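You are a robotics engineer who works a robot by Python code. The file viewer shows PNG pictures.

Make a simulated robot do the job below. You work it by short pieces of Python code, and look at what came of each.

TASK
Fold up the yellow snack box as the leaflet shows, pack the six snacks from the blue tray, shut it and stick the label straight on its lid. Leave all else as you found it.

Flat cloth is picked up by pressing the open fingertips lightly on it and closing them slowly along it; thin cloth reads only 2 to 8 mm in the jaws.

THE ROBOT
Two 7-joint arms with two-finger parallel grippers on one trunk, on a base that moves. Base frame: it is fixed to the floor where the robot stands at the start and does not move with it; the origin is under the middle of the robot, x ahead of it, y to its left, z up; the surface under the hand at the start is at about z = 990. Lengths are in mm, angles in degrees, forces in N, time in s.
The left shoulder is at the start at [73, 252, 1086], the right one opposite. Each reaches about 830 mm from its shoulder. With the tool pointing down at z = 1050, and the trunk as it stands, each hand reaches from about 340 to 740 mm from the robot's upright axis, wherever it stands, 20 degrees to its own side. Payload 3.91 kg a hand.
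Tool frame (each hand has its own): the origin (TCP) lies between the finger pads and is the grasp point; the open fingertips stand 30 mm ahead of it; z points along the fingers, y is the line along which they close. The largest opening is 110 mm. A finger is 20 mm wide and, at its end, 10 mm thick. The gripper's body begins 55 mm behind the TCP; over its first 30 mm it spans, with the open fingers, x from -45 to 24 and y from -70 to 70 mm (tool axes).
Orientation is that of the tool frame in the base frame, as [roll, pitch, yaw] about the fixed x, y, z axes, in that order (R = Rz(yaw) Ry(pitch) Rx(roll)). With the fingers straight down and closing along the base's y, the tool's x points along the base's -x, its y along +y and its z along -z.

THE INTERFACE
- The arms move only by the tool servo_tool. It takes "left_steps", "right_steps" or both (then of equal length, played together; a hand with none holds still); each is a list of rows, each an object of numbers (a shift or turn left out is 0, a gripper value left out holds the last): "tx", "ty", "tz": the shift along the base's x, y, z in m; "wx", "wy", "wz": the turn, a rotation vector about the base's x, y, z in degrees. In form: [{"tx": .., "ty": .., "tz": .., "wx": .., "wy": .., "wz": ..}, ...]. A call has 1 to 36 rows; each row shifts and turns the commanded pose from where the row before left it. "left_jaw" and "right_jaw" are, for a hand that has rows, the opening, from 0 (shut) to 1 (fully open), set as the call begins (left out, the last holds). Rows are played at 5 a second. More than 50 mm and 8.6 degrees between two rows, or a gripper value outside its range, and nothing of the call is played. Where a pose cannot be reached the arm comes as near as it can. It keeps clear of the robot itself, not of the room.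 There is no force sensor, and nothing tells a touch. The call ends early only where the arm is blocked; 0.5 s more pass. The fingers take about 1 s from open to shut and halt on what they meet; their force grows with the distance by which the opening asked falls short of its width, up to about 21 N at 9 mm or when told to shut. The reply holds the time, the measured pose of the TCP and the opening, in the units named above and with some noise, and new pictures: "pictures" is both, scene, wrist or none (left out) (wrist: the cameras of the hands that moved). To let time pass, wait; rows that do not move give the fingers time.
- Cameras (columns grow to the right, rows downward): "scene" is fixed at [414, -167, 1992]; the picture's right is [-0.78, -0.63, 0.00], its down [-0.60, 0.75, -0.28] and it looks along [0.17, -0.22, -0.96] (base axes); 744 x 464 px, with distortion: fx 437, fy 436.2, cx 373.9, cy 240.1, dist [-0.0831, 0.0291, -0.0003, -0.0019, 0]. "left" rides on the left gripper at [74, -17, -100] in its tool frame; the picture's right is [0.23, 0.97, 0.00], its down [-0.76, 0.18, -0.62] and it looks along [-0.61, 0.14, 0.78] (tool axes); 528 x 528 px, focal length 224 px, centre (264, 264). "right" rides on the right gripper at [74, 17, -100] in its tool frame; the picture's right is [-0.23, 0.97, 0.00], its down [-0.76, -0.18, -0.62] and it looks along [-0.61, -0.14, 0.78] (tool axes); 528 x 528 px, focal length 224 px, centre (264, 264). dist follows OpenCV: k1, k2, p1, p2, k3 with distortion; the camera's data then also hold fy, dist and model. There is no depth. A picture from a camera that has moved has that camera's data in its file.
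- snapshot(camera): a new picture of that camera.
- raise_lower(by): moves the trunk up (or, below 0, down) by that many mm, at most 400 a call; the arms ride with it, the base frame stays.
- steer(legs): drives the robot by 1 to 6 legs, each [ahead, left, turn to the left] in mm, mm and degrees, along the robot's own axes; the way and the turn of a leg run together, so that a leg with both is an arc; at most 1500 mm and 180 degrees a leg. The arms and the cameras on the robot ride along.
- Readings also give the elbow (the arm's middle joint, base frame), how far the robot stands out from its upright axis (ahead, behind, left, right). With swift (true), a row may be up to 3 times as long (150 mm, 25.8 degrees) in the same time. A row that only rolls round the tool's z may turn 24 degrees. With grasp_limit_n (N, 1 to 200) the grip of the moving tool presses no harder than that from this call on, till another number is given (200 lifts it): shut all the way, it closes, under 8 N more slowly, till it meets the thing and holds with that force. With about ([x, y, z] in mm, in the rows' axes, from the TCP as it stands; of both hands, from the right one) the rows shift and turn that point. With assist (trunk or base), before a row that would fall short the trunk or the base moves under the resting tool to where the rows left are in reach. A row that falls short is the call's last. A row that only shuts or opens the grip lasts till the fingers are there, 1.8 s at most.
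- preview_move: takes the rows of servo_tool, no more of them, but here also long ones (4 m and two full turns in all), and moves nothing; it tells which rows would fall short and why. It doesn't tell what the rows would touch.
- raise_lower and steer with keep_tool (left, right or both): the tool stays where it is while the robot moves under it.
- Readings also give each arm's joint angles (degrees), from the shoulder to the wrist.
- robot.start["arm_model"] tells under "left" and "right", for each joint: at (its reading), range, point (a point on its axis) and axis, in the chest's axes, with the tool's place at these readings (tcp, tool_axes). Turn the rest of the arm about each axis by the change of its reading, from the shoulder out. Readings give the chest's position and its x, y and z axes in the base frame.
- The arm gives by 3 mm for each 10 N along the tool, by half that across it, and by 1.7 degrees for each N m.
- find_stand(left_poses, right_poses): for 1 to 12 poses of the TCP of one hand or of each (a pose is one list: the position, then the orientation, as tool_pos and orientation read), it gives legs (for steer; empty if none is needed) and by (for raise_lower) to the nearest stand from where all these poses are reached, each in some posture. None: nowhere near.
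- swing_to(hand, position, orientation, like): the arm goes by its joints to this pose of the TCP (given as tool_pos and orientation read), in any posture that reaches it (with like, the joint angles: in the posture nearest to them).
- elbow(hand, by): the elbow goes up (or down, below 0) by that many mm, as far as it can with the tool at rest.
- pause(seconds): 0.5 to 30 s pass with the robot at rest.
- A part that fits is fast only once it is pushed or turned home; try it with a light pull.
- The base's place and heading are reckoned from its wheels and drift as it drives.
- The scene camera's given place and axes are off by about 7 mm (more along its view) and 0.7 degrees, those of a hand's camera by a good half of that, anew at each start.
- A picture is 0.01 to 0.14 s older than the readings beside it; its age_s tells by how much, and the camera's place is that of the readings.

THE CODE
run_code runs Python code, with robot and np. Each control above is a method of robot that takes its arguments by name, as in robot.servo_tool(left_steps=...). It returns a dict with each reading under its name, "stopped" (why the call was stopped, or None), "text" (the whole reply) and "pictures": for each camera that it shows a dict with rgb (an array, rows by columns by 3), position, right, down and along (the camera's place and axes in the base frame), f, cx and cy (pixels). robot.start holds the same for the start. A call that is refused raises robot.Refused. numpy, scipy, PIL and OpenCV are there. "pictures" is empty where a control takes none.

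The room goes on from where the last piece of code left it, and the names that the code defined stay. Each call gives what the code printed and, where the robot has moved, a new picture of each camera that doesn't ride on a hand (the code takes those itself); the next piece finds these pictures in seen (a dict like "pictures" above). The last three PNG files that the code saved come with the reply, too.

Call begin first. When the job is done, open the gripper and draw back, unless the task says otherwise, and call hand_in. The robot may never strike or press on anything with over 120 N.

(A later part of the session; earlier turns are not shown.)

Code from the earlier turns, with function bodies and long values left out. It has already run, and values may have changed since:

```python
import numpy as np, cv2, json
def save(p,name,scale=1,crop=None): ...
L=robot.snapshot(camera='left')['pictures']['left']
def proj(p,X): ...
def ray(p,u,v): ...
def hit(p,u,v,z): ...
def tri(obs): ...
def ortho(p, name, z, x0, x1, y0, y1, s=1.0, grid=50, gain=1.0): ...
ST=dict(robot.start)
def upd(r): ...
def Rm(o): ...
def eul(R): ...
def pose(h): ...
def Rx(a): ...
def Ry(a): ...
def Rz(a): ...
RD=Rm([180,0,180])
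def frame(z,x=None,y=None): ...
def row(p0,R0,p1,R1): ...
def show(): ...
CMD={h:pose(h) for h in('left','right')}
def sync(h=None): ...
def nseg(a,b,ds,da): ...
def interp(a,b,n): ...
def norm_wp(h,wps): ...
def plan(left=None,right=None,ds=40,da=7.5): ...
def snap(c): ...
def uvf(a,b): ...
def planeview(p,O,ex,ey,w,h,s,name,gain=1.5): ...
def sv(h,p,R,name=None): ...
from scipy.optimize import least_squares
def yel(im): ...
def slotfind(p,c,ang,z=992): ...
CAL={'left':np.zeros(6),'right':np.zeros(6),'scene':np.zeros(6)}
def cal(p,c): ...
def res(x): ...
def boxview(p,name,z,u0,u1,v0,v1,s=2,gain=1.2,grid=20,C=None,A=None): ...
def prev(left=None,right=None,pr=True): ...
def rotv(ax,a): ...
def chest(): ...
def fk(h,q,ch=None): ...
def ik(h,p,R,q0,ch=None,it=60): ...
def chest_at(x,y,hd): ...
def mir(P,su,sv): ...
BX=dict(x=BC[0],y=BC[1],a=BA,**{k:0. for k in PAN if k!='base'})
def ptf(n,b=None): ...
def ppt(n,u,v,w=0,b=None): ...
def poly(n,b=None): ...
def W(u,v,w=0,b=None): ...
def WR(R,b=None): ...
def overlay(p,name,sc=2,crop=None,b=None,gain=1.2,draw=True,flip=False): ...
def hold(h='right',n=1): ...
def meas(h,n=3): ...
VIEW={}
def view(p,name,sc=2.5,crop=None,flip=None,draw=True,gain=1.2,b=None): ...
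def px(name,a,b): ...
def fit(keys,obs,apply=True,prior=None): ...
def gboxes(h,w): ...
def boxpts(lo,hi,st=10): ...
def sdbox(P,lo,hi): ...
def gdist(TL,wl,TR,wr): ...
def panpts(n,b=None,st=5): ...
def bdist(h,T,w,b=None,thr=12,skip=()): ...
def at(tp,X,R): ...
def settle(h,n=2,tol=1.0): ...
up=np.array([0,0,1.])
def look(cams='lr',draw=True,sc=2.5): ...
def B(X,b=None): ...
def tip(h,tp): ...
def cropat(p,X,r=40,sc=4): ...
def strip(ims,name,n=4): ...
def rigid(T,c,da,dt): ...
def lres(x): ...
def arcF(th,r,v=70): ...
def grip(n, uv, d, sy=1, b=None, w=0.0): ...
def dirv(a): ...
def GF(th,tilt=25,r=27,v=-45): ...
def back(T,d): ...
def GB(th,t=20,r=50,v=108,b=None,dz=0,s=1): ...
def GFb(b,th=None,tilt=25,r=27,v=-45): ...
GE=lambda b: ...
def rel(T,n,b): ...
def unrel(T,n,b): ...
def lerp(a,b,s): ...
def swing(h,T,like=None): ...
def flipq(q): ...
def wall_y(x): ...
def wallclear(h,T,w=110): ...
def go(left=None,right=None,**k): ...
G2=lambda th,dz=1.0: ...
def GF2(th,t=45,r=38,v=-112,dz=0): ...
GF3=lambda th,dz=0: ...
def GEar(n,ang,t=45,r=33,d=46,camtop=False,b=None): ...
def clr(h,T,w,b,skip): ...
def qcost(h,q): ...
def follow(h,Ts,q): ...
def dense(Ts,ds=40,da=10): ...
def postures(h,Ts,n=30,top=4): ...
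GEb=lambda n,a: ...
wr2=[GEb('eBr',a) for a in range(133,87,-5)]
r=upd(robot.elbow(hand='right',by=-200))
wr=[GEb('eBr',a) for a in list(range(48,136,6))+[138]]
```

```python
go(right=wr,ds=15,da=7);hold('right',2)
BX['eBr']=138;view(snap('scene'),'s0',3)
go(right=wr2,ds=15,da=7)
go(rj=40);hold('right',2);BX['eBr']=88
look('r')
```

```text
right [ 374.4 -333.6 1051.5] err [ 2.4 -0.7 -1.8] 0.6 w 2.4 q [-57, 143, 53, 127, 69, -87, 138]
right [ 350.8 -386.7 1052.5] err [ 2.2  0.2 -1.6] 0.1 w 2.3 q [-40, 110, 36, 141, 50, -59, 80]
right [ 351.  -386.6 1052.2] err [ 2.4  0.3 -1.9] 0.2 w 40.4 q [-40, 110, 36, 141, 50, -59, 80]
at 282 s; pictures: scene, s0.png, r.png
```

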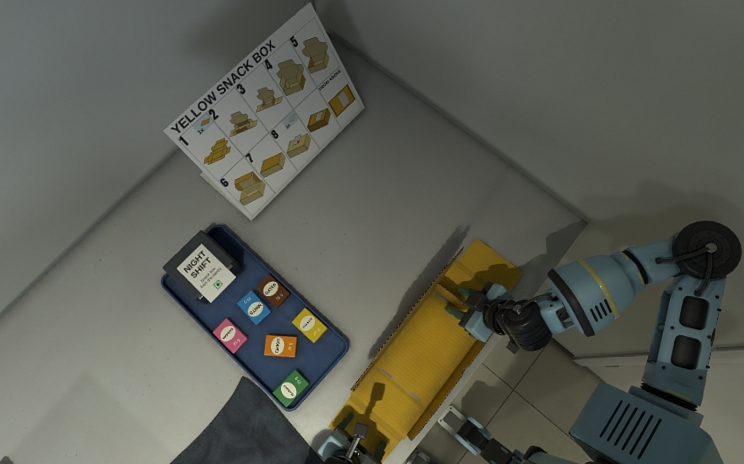

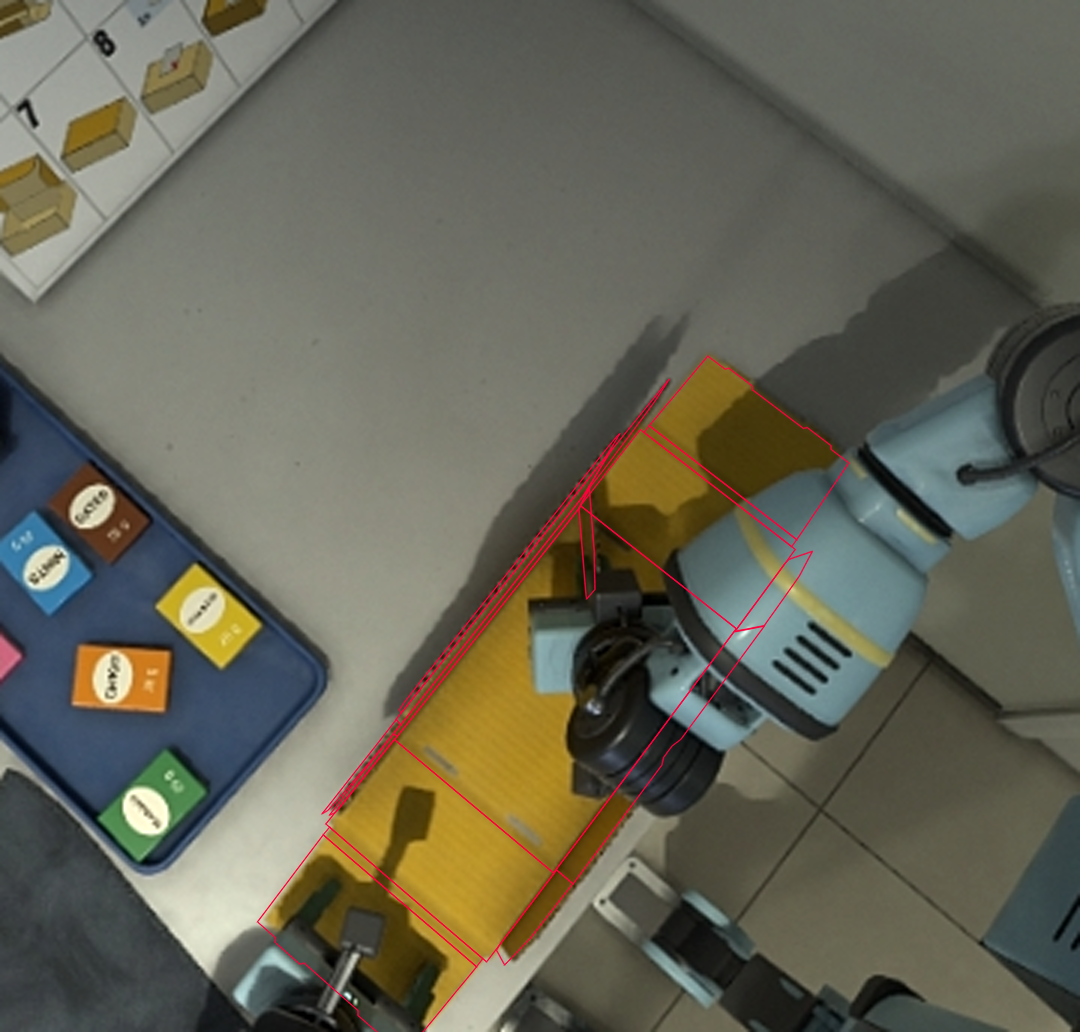

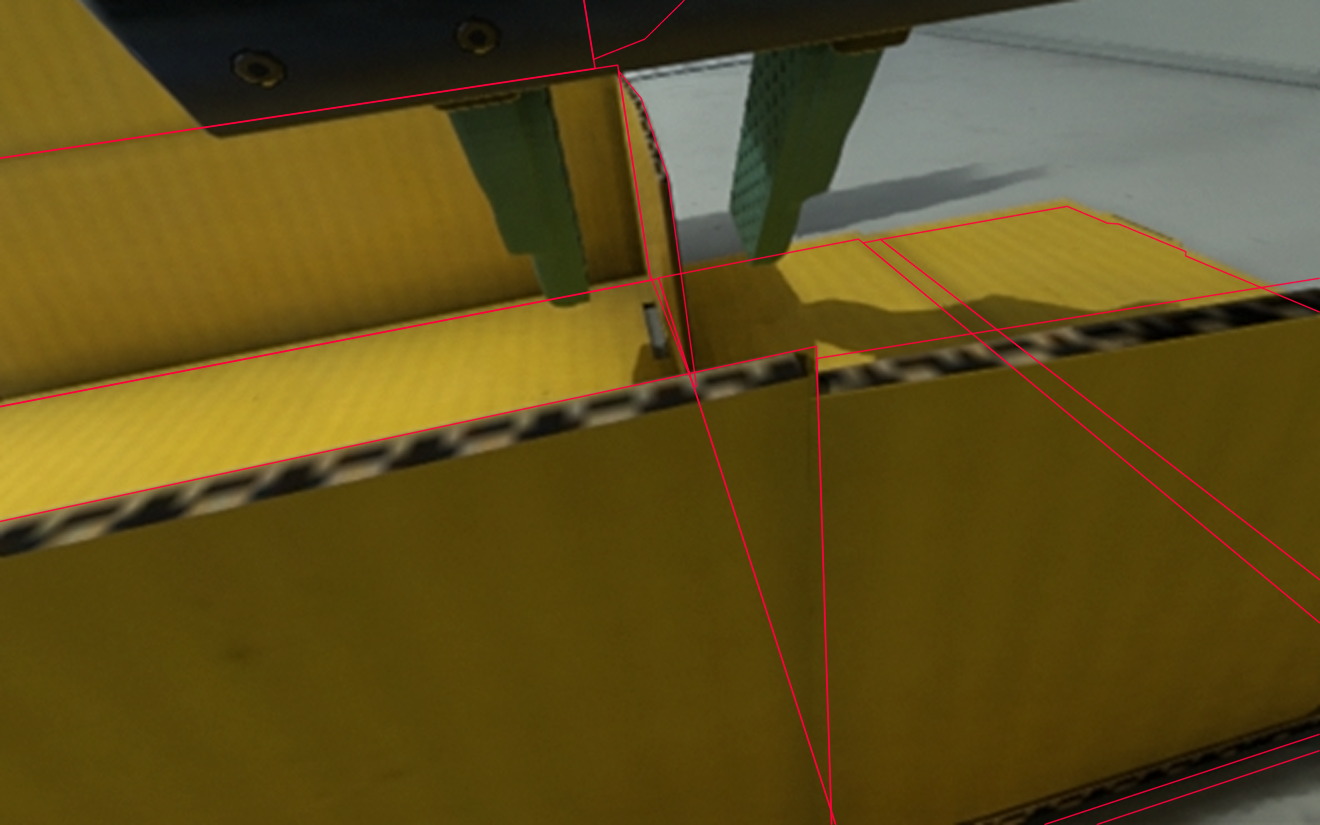

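```python
def GEf(n,ang,r=28,d=42):
    b=dict(BX);b[n]=ang;s=1 if n[2]=='l' else -1
    for sy in(1,-1):
        T=grip(n,(-(74.5+r),s*(110+d)),[1,0],sy,b)
        if (ptf(n,b)[0]@np.array([0,-s,0.]))@T[1][:,0]>0: return T
T0=GEf('eFr',0)
print([clr('right',GEf('eFr',a),3,dict(BX,eFr=a),('eFr',)) for a in range(0,141,20)],gdist(CMD['left'],80,GEf('eFr',138),3))
w0=[(CMD['right'][0]+[-15,0,80],None),back(T0,75)]
wr=[GEf('eFr',a) for a in list(range(0,136,6))+[138]];wr2=[GEf('eFr',a) for a in range(133,87,-5)]
if prev(right=w0+wr+wr2):
    go(right=w0,ds=25,rj=30);settle('right',1);look('r')
```

```text
[(27, 'f+', 'Or'), (27, 'f-', 'Or'), (27, 'f-', 'Or'), (28, 'f+', 'Or'), (27, 'f+', 'eBr'), (27, 'f-', 'eBr'), (19, 'F+', 'F'), (8, 'F+', 'F')] (219.1, 'cam', 'body')
every row is in reach
right [ 262.3 -425.  1123. ] err [ 1.2  0.7 -1.3] 0.2 w 30.2 q [-19, 102, 39, 137, 102, -87, 144]
right settled err [ 0.67 -0.59 -1.28] 0.18
at 287 s; pictures: scene, r.png
```

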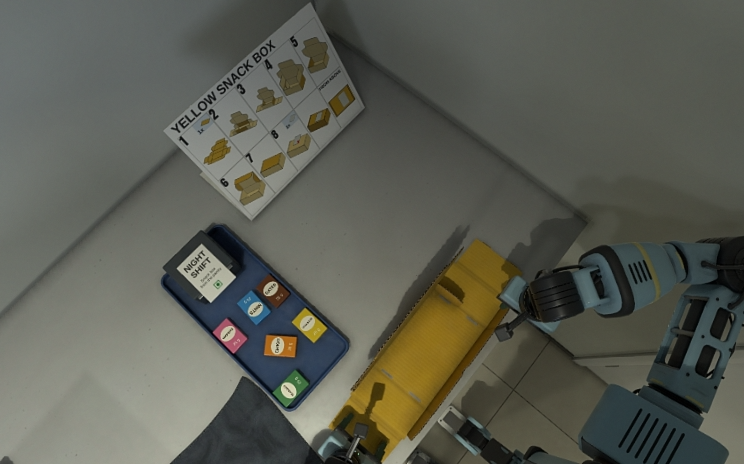

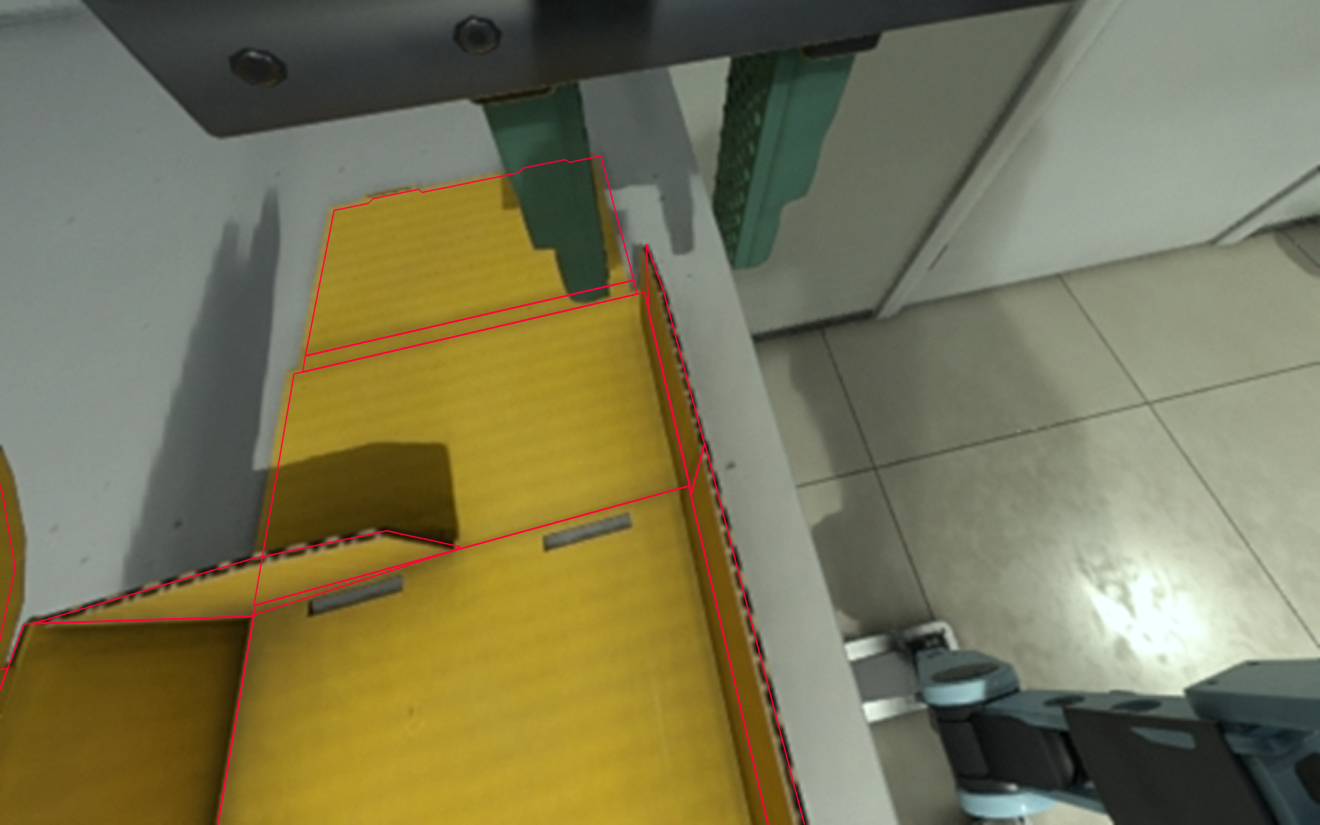

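```python
go(right=[T0],ds=15);go(rj=0);hold('right',3);print(ST['right_width'])
go(right=wr,ds=15,da=7);hold('right',2)
go(right=wr2,ds=15,da=7)
go(rj=30);hold('right',2);BX['eFr']=88
go(right=[back(CMD['right'],80)],ds=20)
look('rs')
```

```text
right [ 264.6 -426.7 1048.4] err [ 0.4 -1.  -0.9] 0.3 w 30.2 q [-28, 102, 32, 138, 89, -77, 145]
right [ 264.4 -427.6 1049.1] err [ 0.2 -1.9 -0.2] 0.5 w 2.5 q [-27, 102, 32, 138, 89, -77, 145]
2.3
right [ 292.4 -351.8 1049.8] err [-0.6  1.  -0.7] 0.3 w 2.7 q [-40, 122, 42, 135, 94, -66, 21]
right [ 306.4 -386.4 1050.7] err [-0.1 -0.8 -0.4] 0.4 w 2.2 q [-42, 117, 41, 130, 93, -68, 63]
right [ 306.7 -386.6 1050.3] err [ 0.2 -1.  -0.8] 0.5 w 30.1 q [-42, 117, 41, 130, 93, -68, 62]
right [ 301.8 -384.4 1130.2] err [-1.4  1.1 -0.8] 0.5 w 30.1 q [-31, 116, 46, 130, 105, -78, 59]
at 300 s; pictures: scene, r.png, s.png
```

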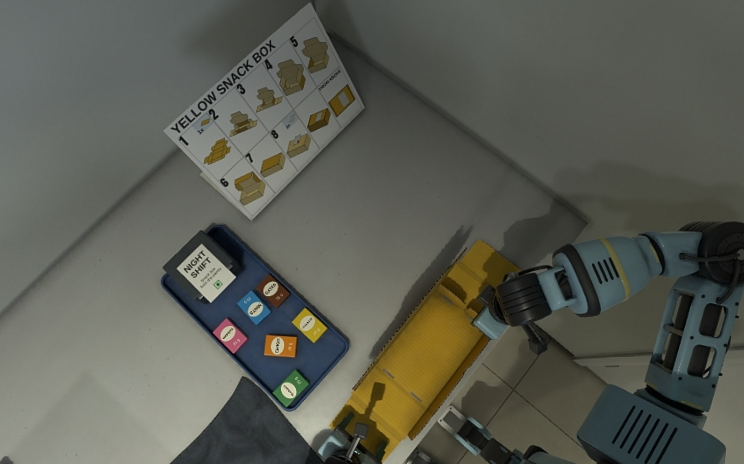

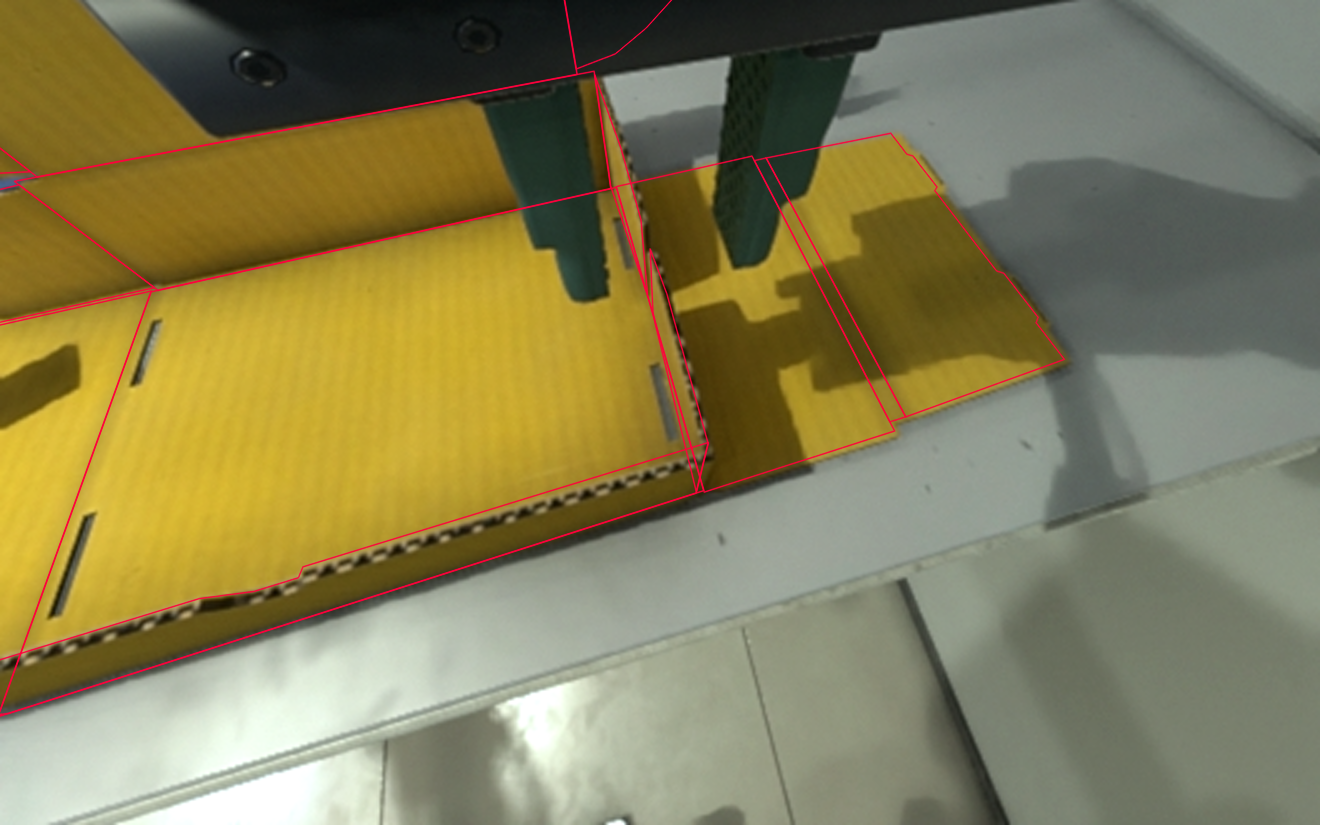

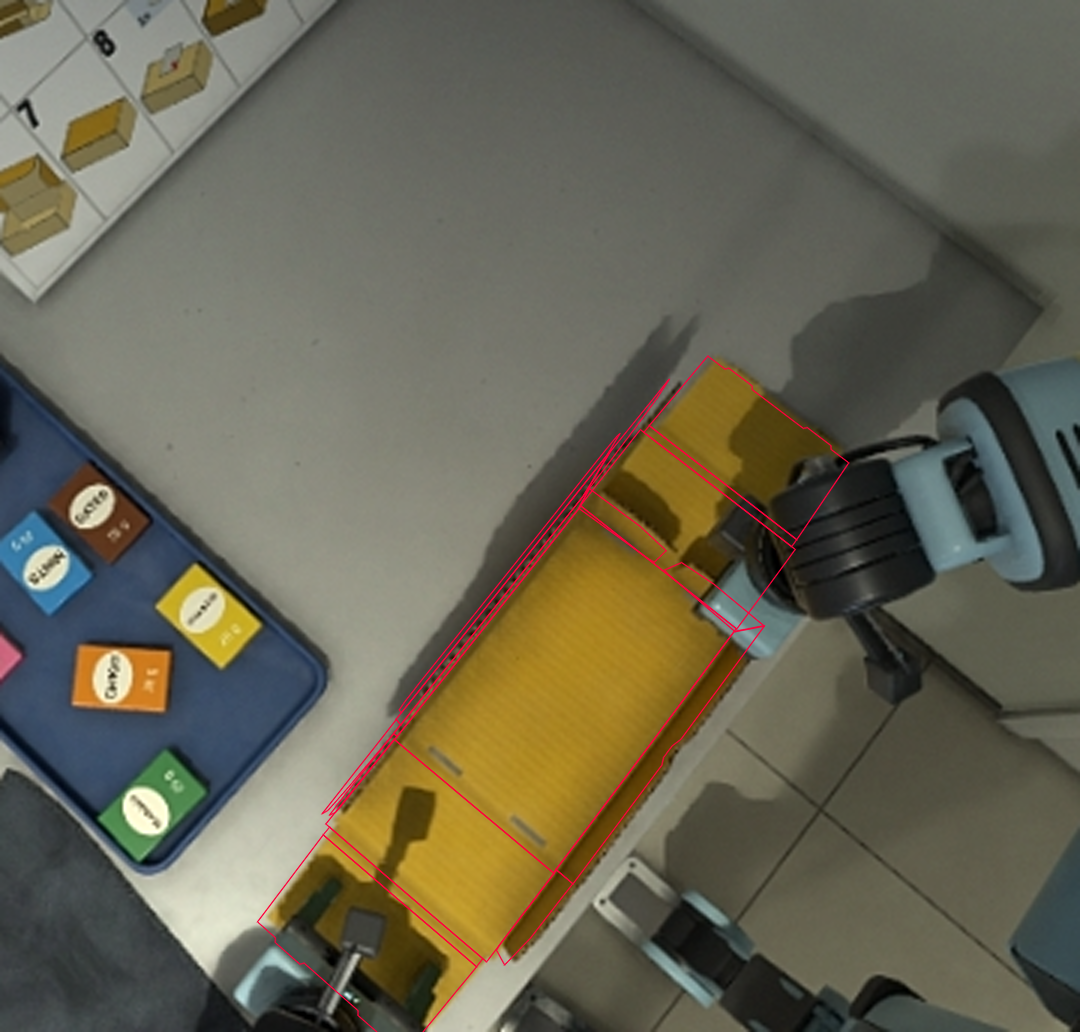

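```python
print(hit(L,555/1.5,120/1.5,991),hit(L,413/1.5,402/1.5,991))
RRh=WR(Rx(15)@Rz(90)@RD);TRh=at((10,0,30),W(0,-225,2),RRh);print(bdist('right',TRh,80),wallclear('right',TRh))
go(right=[(CMD['right'][0]+[0,-90,20],None),(TRh[0]+up*60,RRh),(TRh[0]+up*10,RRh)],rj=80,ds=25)
go(right=[(TRh[0]-up*4,RRh)],ds=10)
BX['B']=88.5
T0=GEb('eBl',0);pre=(T0[0]+Rz(BX['a'])@np.array([0,45.,5]),T0[1])
go(left=[(CMD['left'][0]+[0,20,100],None)],ds=25)
Qs=postures('left',[GEb('eBl',a) for a in range(0,141,7)])
wl=[GEb('eBl',a) for a in list(range(0,136,6))+[138]]
prev(left=[([360,20,1130],WR(Rx(-20)@Rz(0)@RD)),(pre[0]+[0,40,40],pre[1]),pre]+wl)
```

```text
[323.99  67.17 991.  ] [624.07  33.19 991.  ]
[(1, 'f+', 'Ir'), (1, 'f-', 'Ir'), (2, 'f+', 'table'), (2, 'f-', 'table'), (9, 'f+', 'Sr'), (9, 'f-', 'Sr')] 138.64092434926204
right [ 338.2 -498.3 1032.8] err [-2.3 -0.8 -1.2] 0.3 w 80.0 q [-36, 101, 35, 110, 108, -70, -67]
right [ 340.3 -497.7 1023.7] err [-0.2 -0.2  3.7] 0.2 w 79.6 q [-38, 102, 35, 110, 107, -68, -67]
left [ 347.3  -14.2 1119.1] err [ 1.5  0.6 -0.7] 0.3 w 80.0 q [133, 33, -121, 118, -60, 45, -24]
left hand would fall short: row 2, 3, 4, 5, 6, 25, 26, 27 (row 2: joint 7 at its end (1 is at the shoulder); short by 25.0 mm and 30.0 degrees; no clear posture reaches the last pose from here; it does with the base -71.0 mm ahead and -71.0 to the left; it does with the tool turned by [-8.0, -9.0, -9.0] degrees about the base axes; with assist the robot looks for a place from which the rows are in reach)
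at 307 s; pictures: scene
```

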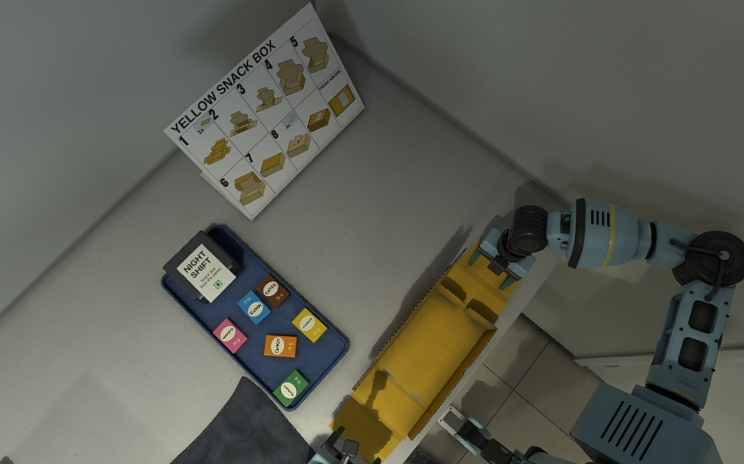

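```python
go(right=[(TRh[0]+up*30,RRh)],ds=15)
r=upd(robot.steer(legs=[[-60,0,0]],keep_tool='both'));print(r['stopped']);settle('left',1);settle('right',1);show()
Qs=postures('left',[GEb('eBl',a) for a in range(0,141,7)],n=40)
look('lr')
```

```text
right [ 340.2 -498.9 1052.6] err [-0.3 -1.4 -1.4] 0.4 w 80.2 q [-34, 101, 36, 110, 108, -73, -66]
None
left settled err [-2.34  1.46  0.48] 0.1
right settled err [-0.34  1.21 -0.27] 0.14
left [343.5, -13.3, 1120.3] [179.9, -25.1, -90.7] w 80.0 q [126.2, 31.6, -118.2, 104.7, -56.2, 50.5, -33.2] elb [193.1, 323.3, 1376.9]
right [340.2, -496.3, 1053.7] [-179.9, 15.1, -90.5] w 80.2 q [-46.6, 112.9, 42.5, 96.5, 116.4, -68.4, -72.2] elb [55.7, -631.0, 1319.5]
base [-91.2, -81.4, -0.0] out [491.0, 280.0, 478.0, 624.0] chest [-99.0, -81.3, 1255.8] trunk [-506.0, 8.0] clock 312.6
at 313 s; pictures: scene, l.png, r.png
```

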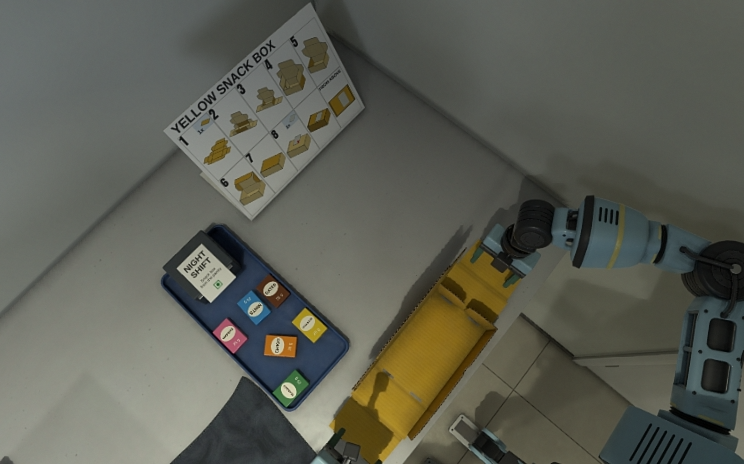

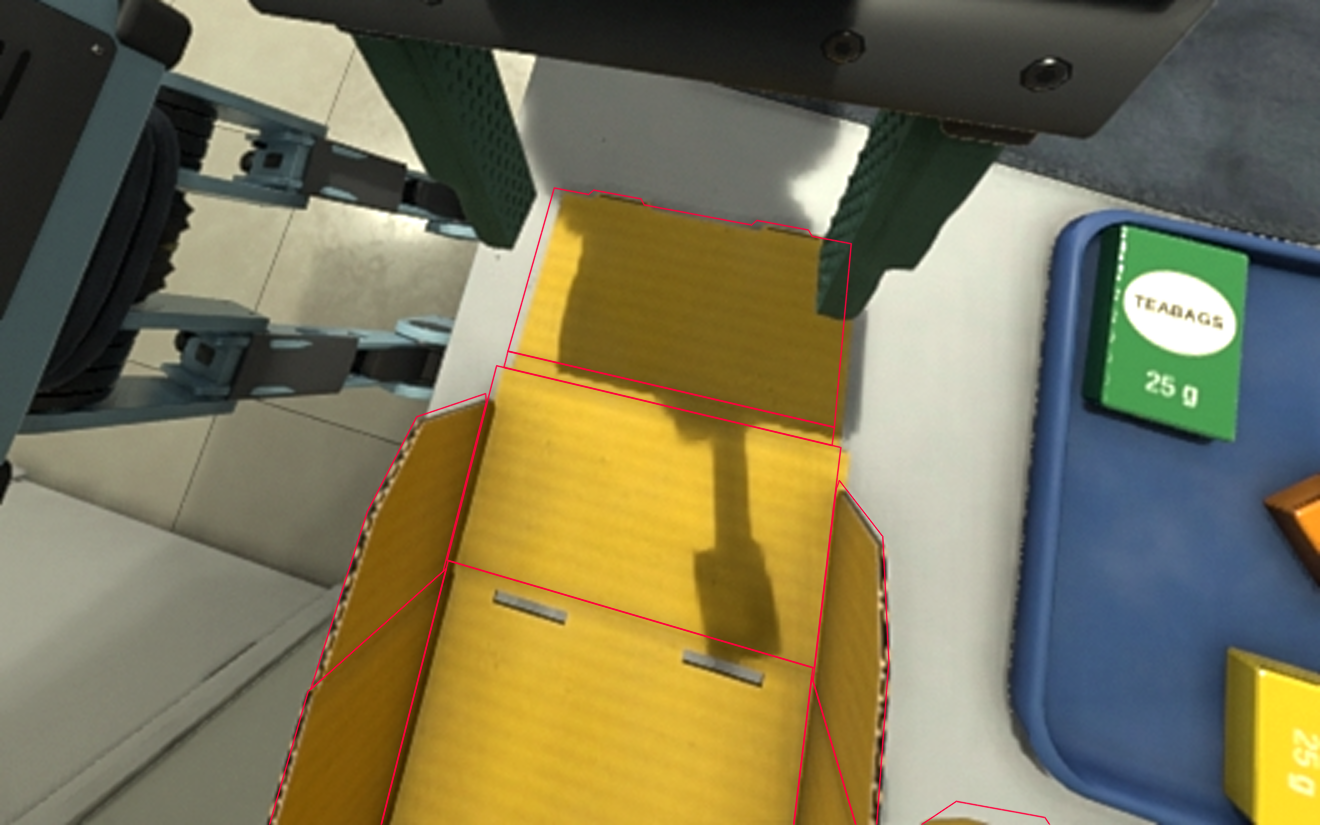

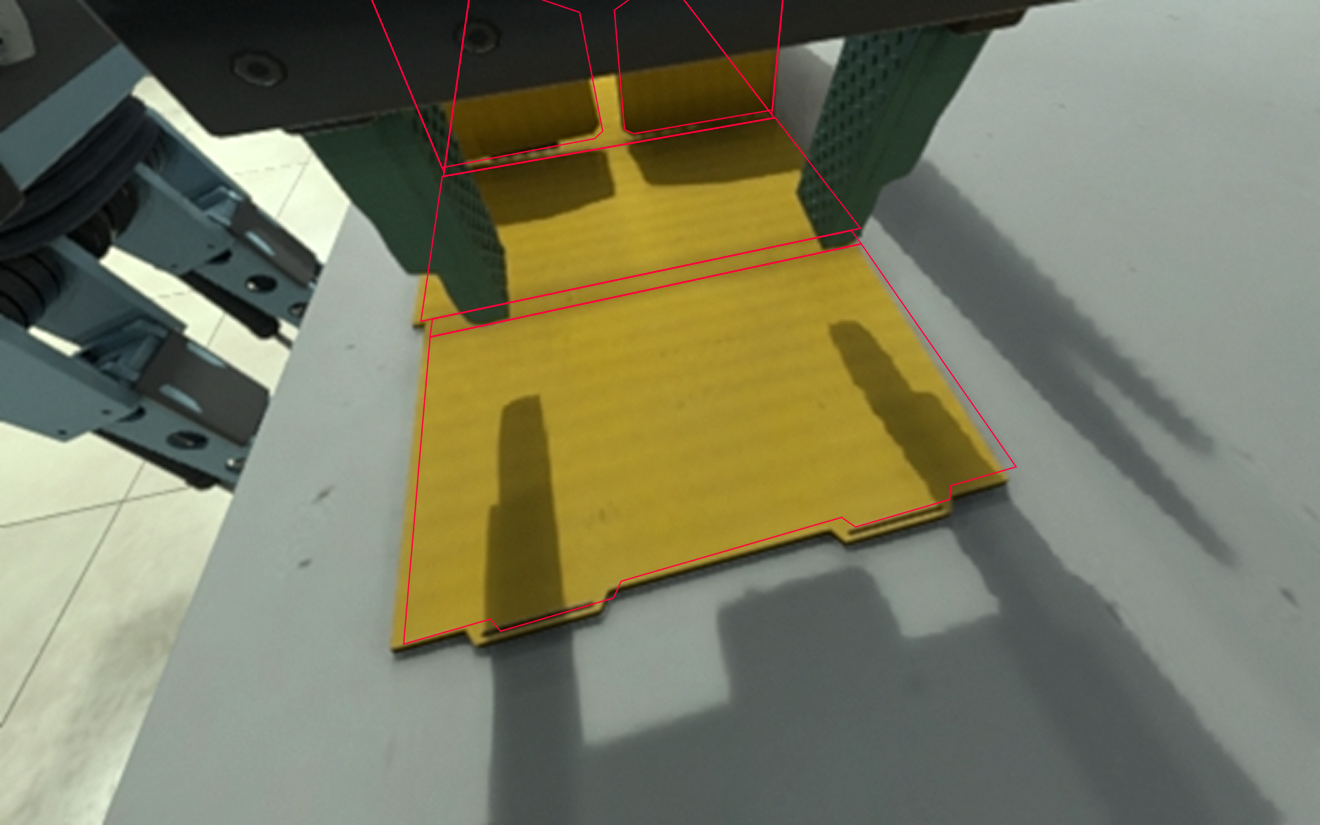

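```python
fit(['x','y','a','B','F'],[('l','base',(-39.5,107,1),(530,607)),('l','base',(39.5,107,1),(723,668)),('r','Ir',(69,-274,1),(1007,478)),('r','Ir',(-69,-274,1),(392,649)),('l','eBl',(134,180,0),(882,545)),('l','eFl',(-134,180,0),(419,421))])
TRh=at((10,0,30),W(0,-225,2),RRh)
go(right=[(TRh[0]+up*8,RRh),(TRh[0]-up*4,RRh)],ds=10)
for amax in(112,126,133,138):
    print(amax);Qs=postures('left',[GEb('eBl',a) for a in np.linspace(0,amax,18)],n=30)
```

```text
{'x': 343.8, 'y': -275.9, 'a': -1.2, 'B': 91.9, 'F': 85.3} res [0.5, 0.3, -0.3, 0.1, -3.7, 0.4, 0.9, -0.1, 0.0, -0.1, -0.2, 0.9]
right [ 338.8 -498.6 1024.5] err [-0.2  0.4  4.5] 0.2 w 80.2 q [-50, 113, 41, 96, 116, -64, -74]
112
11 [ 96  22 -94  82 108 -54 -39] [ 101  -12 -101   83   59  -96  117] elb [ 240.  265. 1234.] [ 239.   71. 1257.]
3 [ 107   19 -111   82  125  -44  -46] [ 122  -20 -122   83   85  -73  125] elb [ 241.  253. 1288.] [ 204.   30. 1358.]
0 [ 127    4 -146   82    6   32   95] [ 127  -23 -126   83   90  -68  125] elb [ 226.  177. 1384.] [ 191.   18. 1373.]
126
3 [ 79  19 -67  82  88 -71 -36] [  85  -19  -83   69   38 -112  113] elb [ 228.  251. 1152.] [ 216.   33. 1180.]
0 [ 109   18 -114   82  129  -42  -48] [ 111  -23 -114   69   80  -88  127] elb [ 241.  250. 1298.] [ 211.   15. 1304.]
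133
0 [ 85  21 -77  82  95 -65 -36] [  90  -23  -89   60   48 -109  119] elb [ 234.  261. 1182.] [ 211.   13. 1206.]
0 [ 127    3 -147   82    9   33   93] [  94  -23  -94   60   55 -106  122] elb [ 225.  173. 1387.] [ 213.   13. 1225.]
0 [ 112   17 -118   82  135  -40  -51] [  94  -23  -94   60   55 -106  122] elb [ 240.  244. 1310.] [ 213.   13. 1225.]
138
at 314 s; pictures: scene
```

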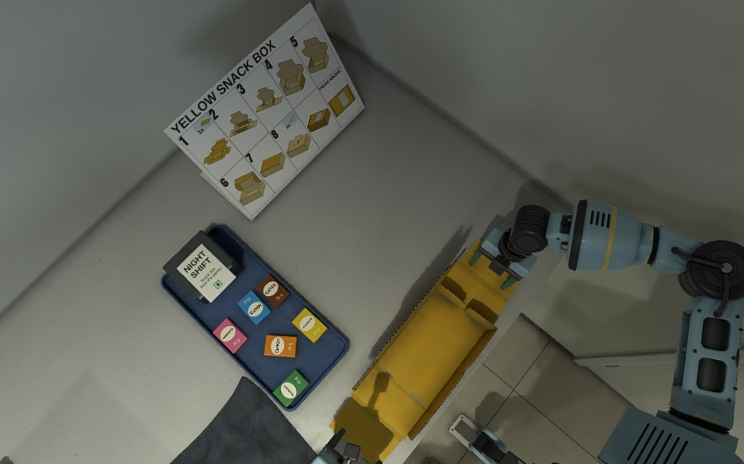

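```python
go(right=[(TRh[0]+up*30,RRh)],ds=15)
r=upd(robot.steer(legs=[[15,0,-15]],keep_tool='both'));print(r['stopped']);settle('left',1);settle('right',1);show()
Qs=postures('left',[GEb('eBl',a) for a in np.linspace(0,138,20)],n=30)
look('lr')
```

```text
right [ 338.9 -498.6 1054.1] err [-0.1  0.4  0.1] 0.1 w 80.2 q [-46, 113, 42, 97, 116, -68, -72]
None
left settled err [0.66 0.76 0.58] 0.12
right settled err [ 0.77 -2.3   1.23] 0.32
left [346.3, -13.8, 1120.2] [-180.0, -25.0, -90.7] w 80.0 q [136.2, 51.6, -126.4, 122.3, -66.1, 49.6, -18.8] elb [248.3, 348.1, 1372.3]
right [339.8, -501.3, 1055.2] [179.8, 15.2, -90.7] w 80.2 q [-57.1, 135.7, 50.1, 83.8, 125.9, -66.6, -79.8] elb [51.9, -599.6, 1335.7]
base [-77.5, -84.9, -14.9] out [574.0, 280.0, 574.0, 547.0] chest [-83.7, -80.6, 1254.0] trunk [-505.0, 10.0] clock 319.1
13 [ 114   41 -117  103  112  -37  -28] [ 110  -10 -112   75   83 -100  144] elb [ 304.  284. 1304.] [ 287.   -6. 1296.]
0 [ 133   26 -147  103  162  -20  -65] [ 129  -23 -138   75  114  -76  141] elb [ 293.  220. 1398.] [ 224.  -54. 1377.]
at 319 s; pictures: scene, l.png, r.png
```

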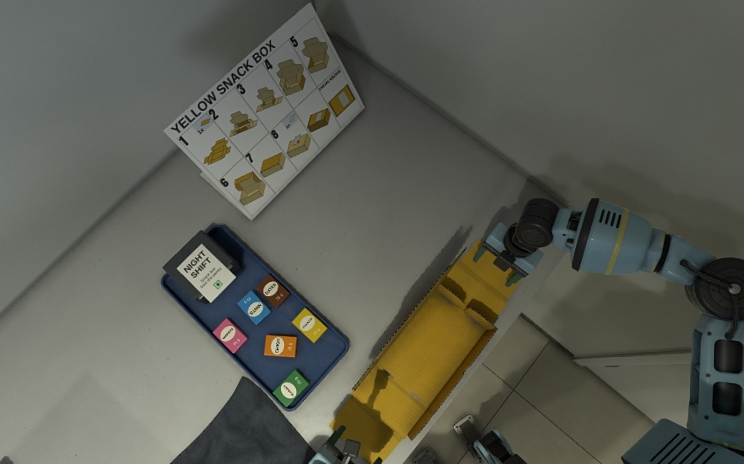

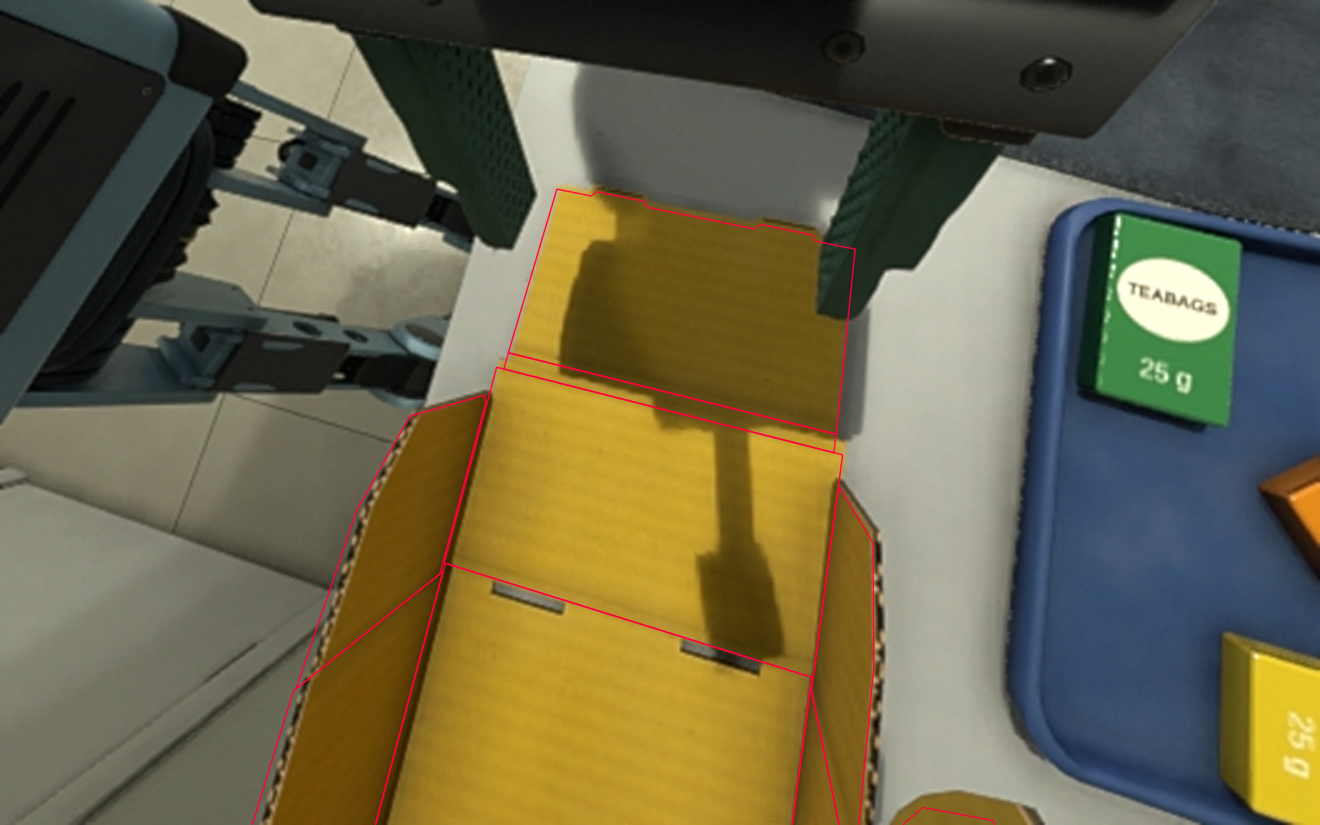

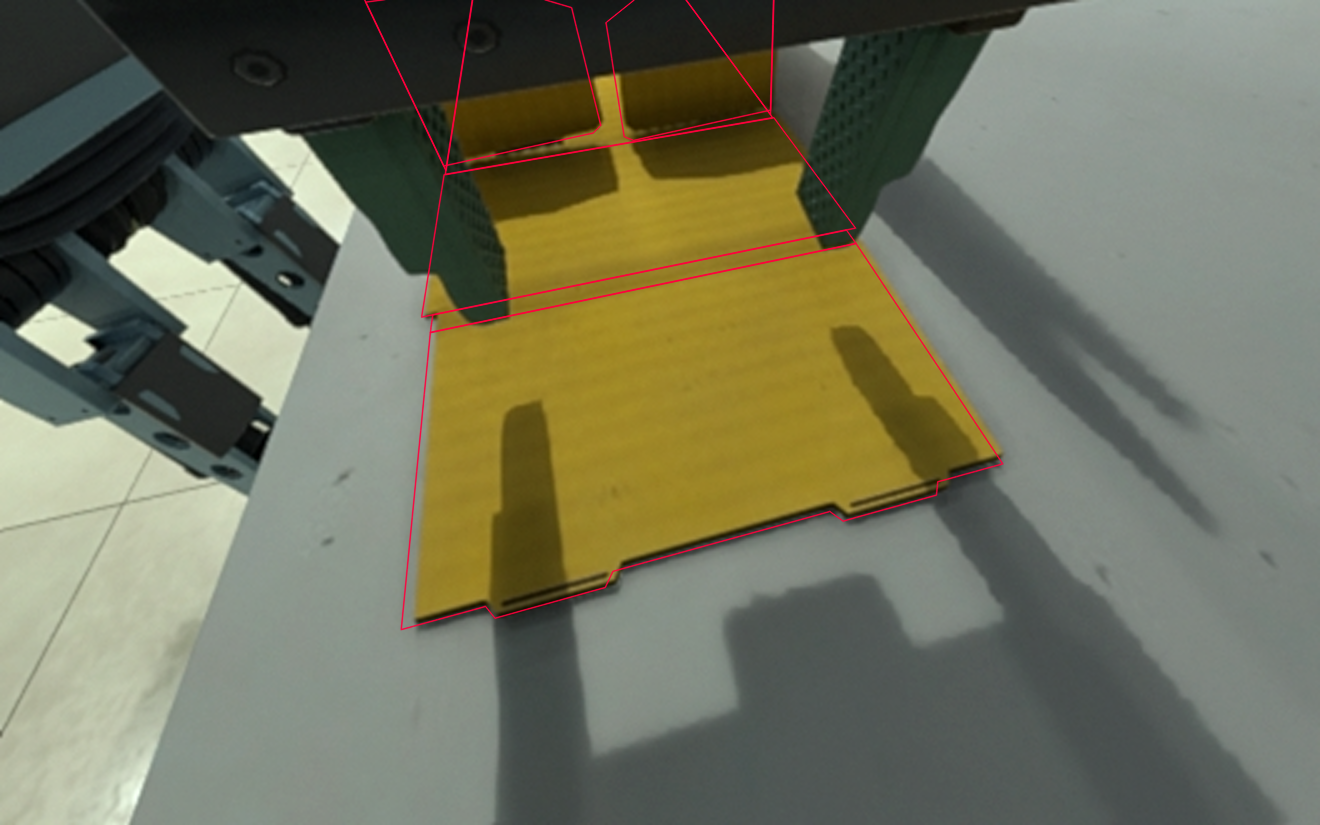

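```python
fit(['x','y','a','B','F'],[('l','base',(-39.5,107,1),(528,598)),('l','base',(39.5,107,1),(720,657)),('r','Ir',(69,-274,1),(1002,457)),('r','Ir',(-69,-274,1),(415,621)),('l','eBl',(134,180,0),(877,532)),('l','eFl',(-134,180,0),(416,413))])
TRh=at((10,0,30),W(0,-225,2),RRh)
go(right=[(TRh[0]+up*8,RRh),(TRh[0]-up*4,RRh)],ds=10)
T0=GEb('eBl',0);pre=(T0[0]+Rz(BX['a'])@np.array([0,45.,5]),T0[1])
Tf=(np.array([380,130,1230.]),T0[1])
go(left=[(Tf[0],None)],lj=30)
q,e=ik('left',Tf[0],Tf[1],Qs[0][0]);print(q,e)
swing('left',Tf,q)
wl=[GEb('eBl',a) for a in list(range(0,136,6))+[138]]
w0=[(pre[0]+[0,40,40],pre[1]),pre]
if prev(left=w0+wl): go(left=w0,ds=25);settle('left',1);look('l');print(ST['left_elbow'])
```

```text
{'x': 345.2, 'y': -273.8, 'a': -1.0, 'B': 91.7, 'F': 86.7} res [1.8, -1.1, 0.3, -1.8, -1.3, 3.2, 1.1, 3.1, 0.2, -1.0, -0.1, 0.5]
right [ 342.5 -498.3 1024.2] err [ 1.3 -1.4  4.2] 0.2 w 79.5 q [-61, 137, 50, 83, 125, -63, -80]
left [ 380.4  131.6 1228.6] err [ 0.4  1.6 -1.4] 0.2 w 29.8 q [147, 72, -119, 111, -56, 80, -39]
[ 138.42   77.85 -110.17  111.7   126.98  -75.68  -42.92] 0.046638417527563314
None [380.6, 128.6, 1230.4] [138.2, 78.2, -108.1, 112.2, 126.7, -76.3, -41.8] [166.6, 447.9, 1297.4]
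every row is in reach
left [ 421.6  -49.  1054.1] err [-0.3  1.5 -2.5] 0.3 w 29.8 q [111, 50, -113, 106, 111, -42, -33]
left settled err [-0.28  1.83  0.56] 0.53
[283.9, 332.4, 1290.7]
at 331 s; pictures: scene, l.png
```

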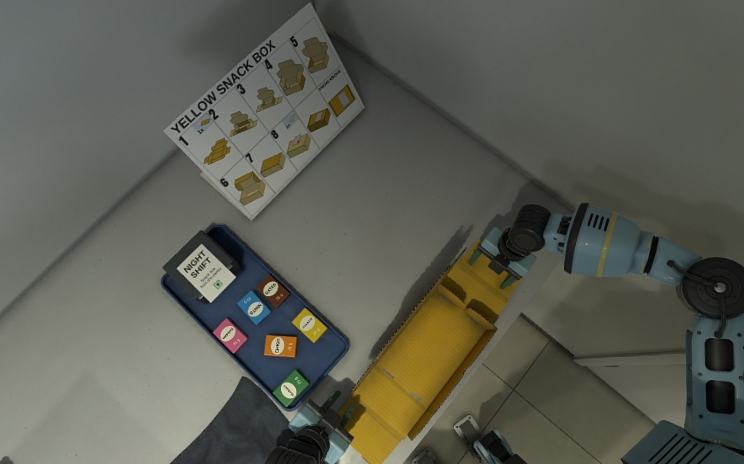

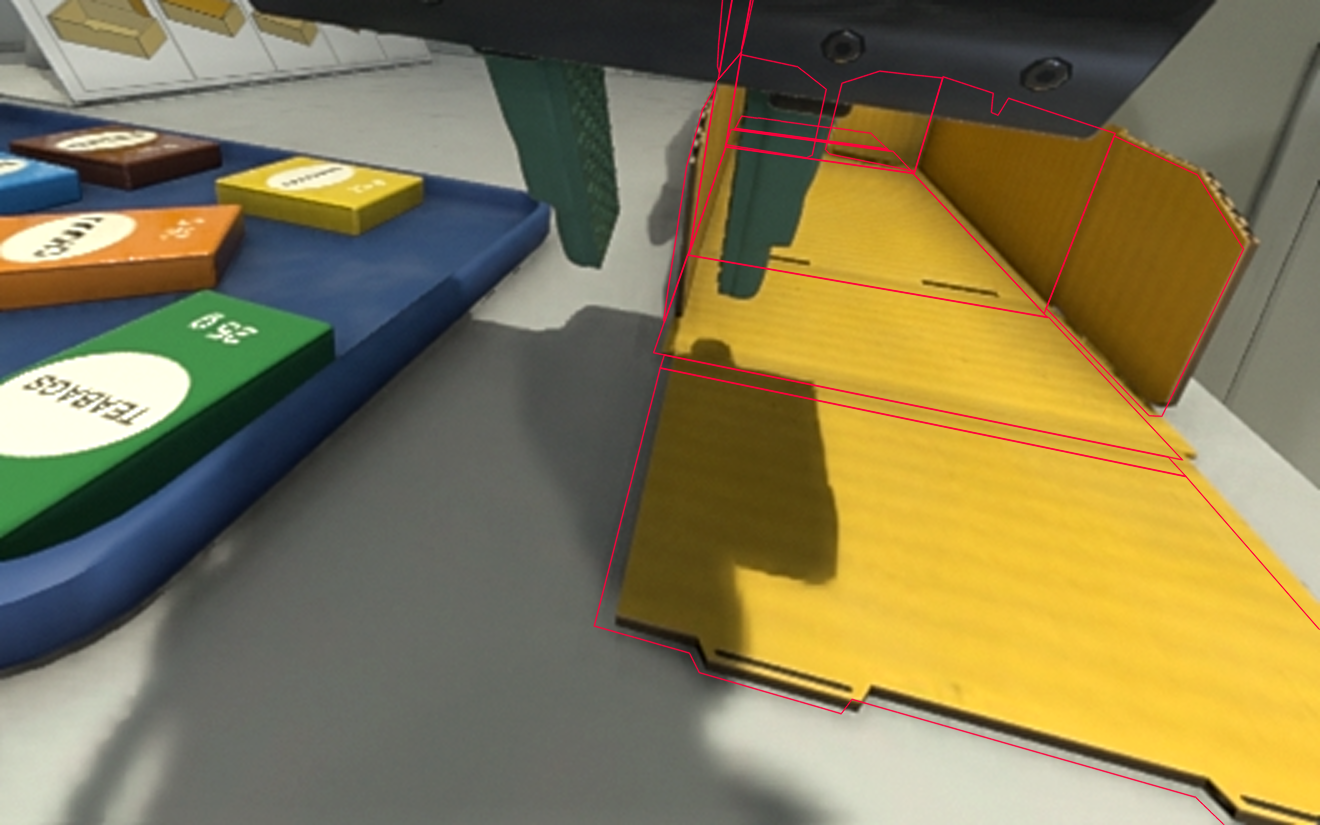

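```python
def toolcam(h):
    p=snap(h);P,R=pose(h);q=dict(p);q['position']=R.T@(p['position']-P)
    for k in('right','down','along'):q[k]=R.T@p[k]
    return q
def unflip(a,b): return np.array([(1319-a+.5)/2.5-.5,(824-b+.5)/2.5-.5])
for h,pts in(('left',[(488,186),(461,237),(877,260),(878,325)]),('right',[(446,265),(446,331),(846,182),(877,238)])):
    q=toolcam(h);print(h,q['position'])
    for X in((-10,55,30),(10,55,30),(-10,-55,30),(10,-55,30)):
        print(X,proj(q,np.array(X,float)),proj(cal(q,h),np.array(X,float)))
    print([unflip(*p) for p in pts])
```

```text
left [  71.12  -18.11 -100.9 ]
(-10, 55, 30) [337.38 254.79] [332.96 253.86]
(10, 55, 30) [350.14 231.2 ] [345.15 230.57]
(-10, -55, 30) [180.9  223.64] [178.49 223.31]
(10, -55, 30) [181.   194.53] [178.35 194.66]
[array([332.1, 254.9]), array([342.9, 234.5]), array([176.5, 225.3]), array([176.1, 199.3])]
right [  72.93   17.04 -101.08]
(-10, 55, 30) [348.29 225.83] [345.33 224.88]
(10, 55, 30) [348.33 197.16] [345.11 196.19]
(-10, -55, 30) [192.76 256.51] [190.1  255.73]
(10, -55, 30) [180.29 233.21] [177.32 232.49]
[array([348.9, 223.3]), array([348.9, 196.9]), array([188.9, 256.5]), array([176.5, 234.1])]
at 331 s; pictures: none, as the robot has not moved
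```

```python
for h,pts in(('left',[((-10,55,30),(488,186)),((-10,-55,30),(877,260)),((9,-55,29.5),(878,325)),((9,55,29.5),(461,237))]),('right',[((-10,55,30),(446,265)),((9,55,29.5),(446,331)),((-10,-55,30),(846,182)),((9,-55,29.5),(877,238))])):
    q=toolcam(h);Rt=pose(h)[1]
    q['position']=np.array([74,-17 if h=='left' else 17,-100.])
    c0=CAL[h].copy()
    f=least_squares(lambda x:np.r_[np.concatenate([proj(cal(q,np.r_[x,c0[3:]]),np.array(X,float))-unflip(*p) for X,p in pts]),(x-c0[:3])/3],c0[:3])
    print(h,c0,f.x,f.fun);CAL[h][:3]=f.x
look('l')
fit(['x','y','a','B'],[('l','Il',(69,274,1),(617,619)),('l','base',(-39.5,107,1),(960,288)),('l','Ol',(-75,191,1),(1196,456)),('l','eFl',(-134,180,0),(1255,241)),('l','eBl',(134,180,0),(693,160))])
view(VIEW['l'][0],'l')
```

```text
left [ 2.39  0.74 -2.37  0.01  0.02  0.07] [ 1.78  1.9  -1.36] [-0.63  0.88  0.22  0.1   0.09 -0.52  0.21 -0.26 -0.2   0.38  0.34]
right [ 2.1  -0.42 -0.08 -0.37 -0.05  0.07] [1.72 0.76 3.65] [-0.31  1.03  0.01 -0.22  0.31 -0.5  -0.   -0.26 -0.13  0.39  1.24]
{'x': 340.3, 'y': -277.1, 'a': -1.1, 'B': 89.5} res [-0.5, 0.2, -0.4, -2.4, 0.9, -0.6, 0.5, -4.3, 0.1, -3.1]
at 331 s; pictures: l.png
```

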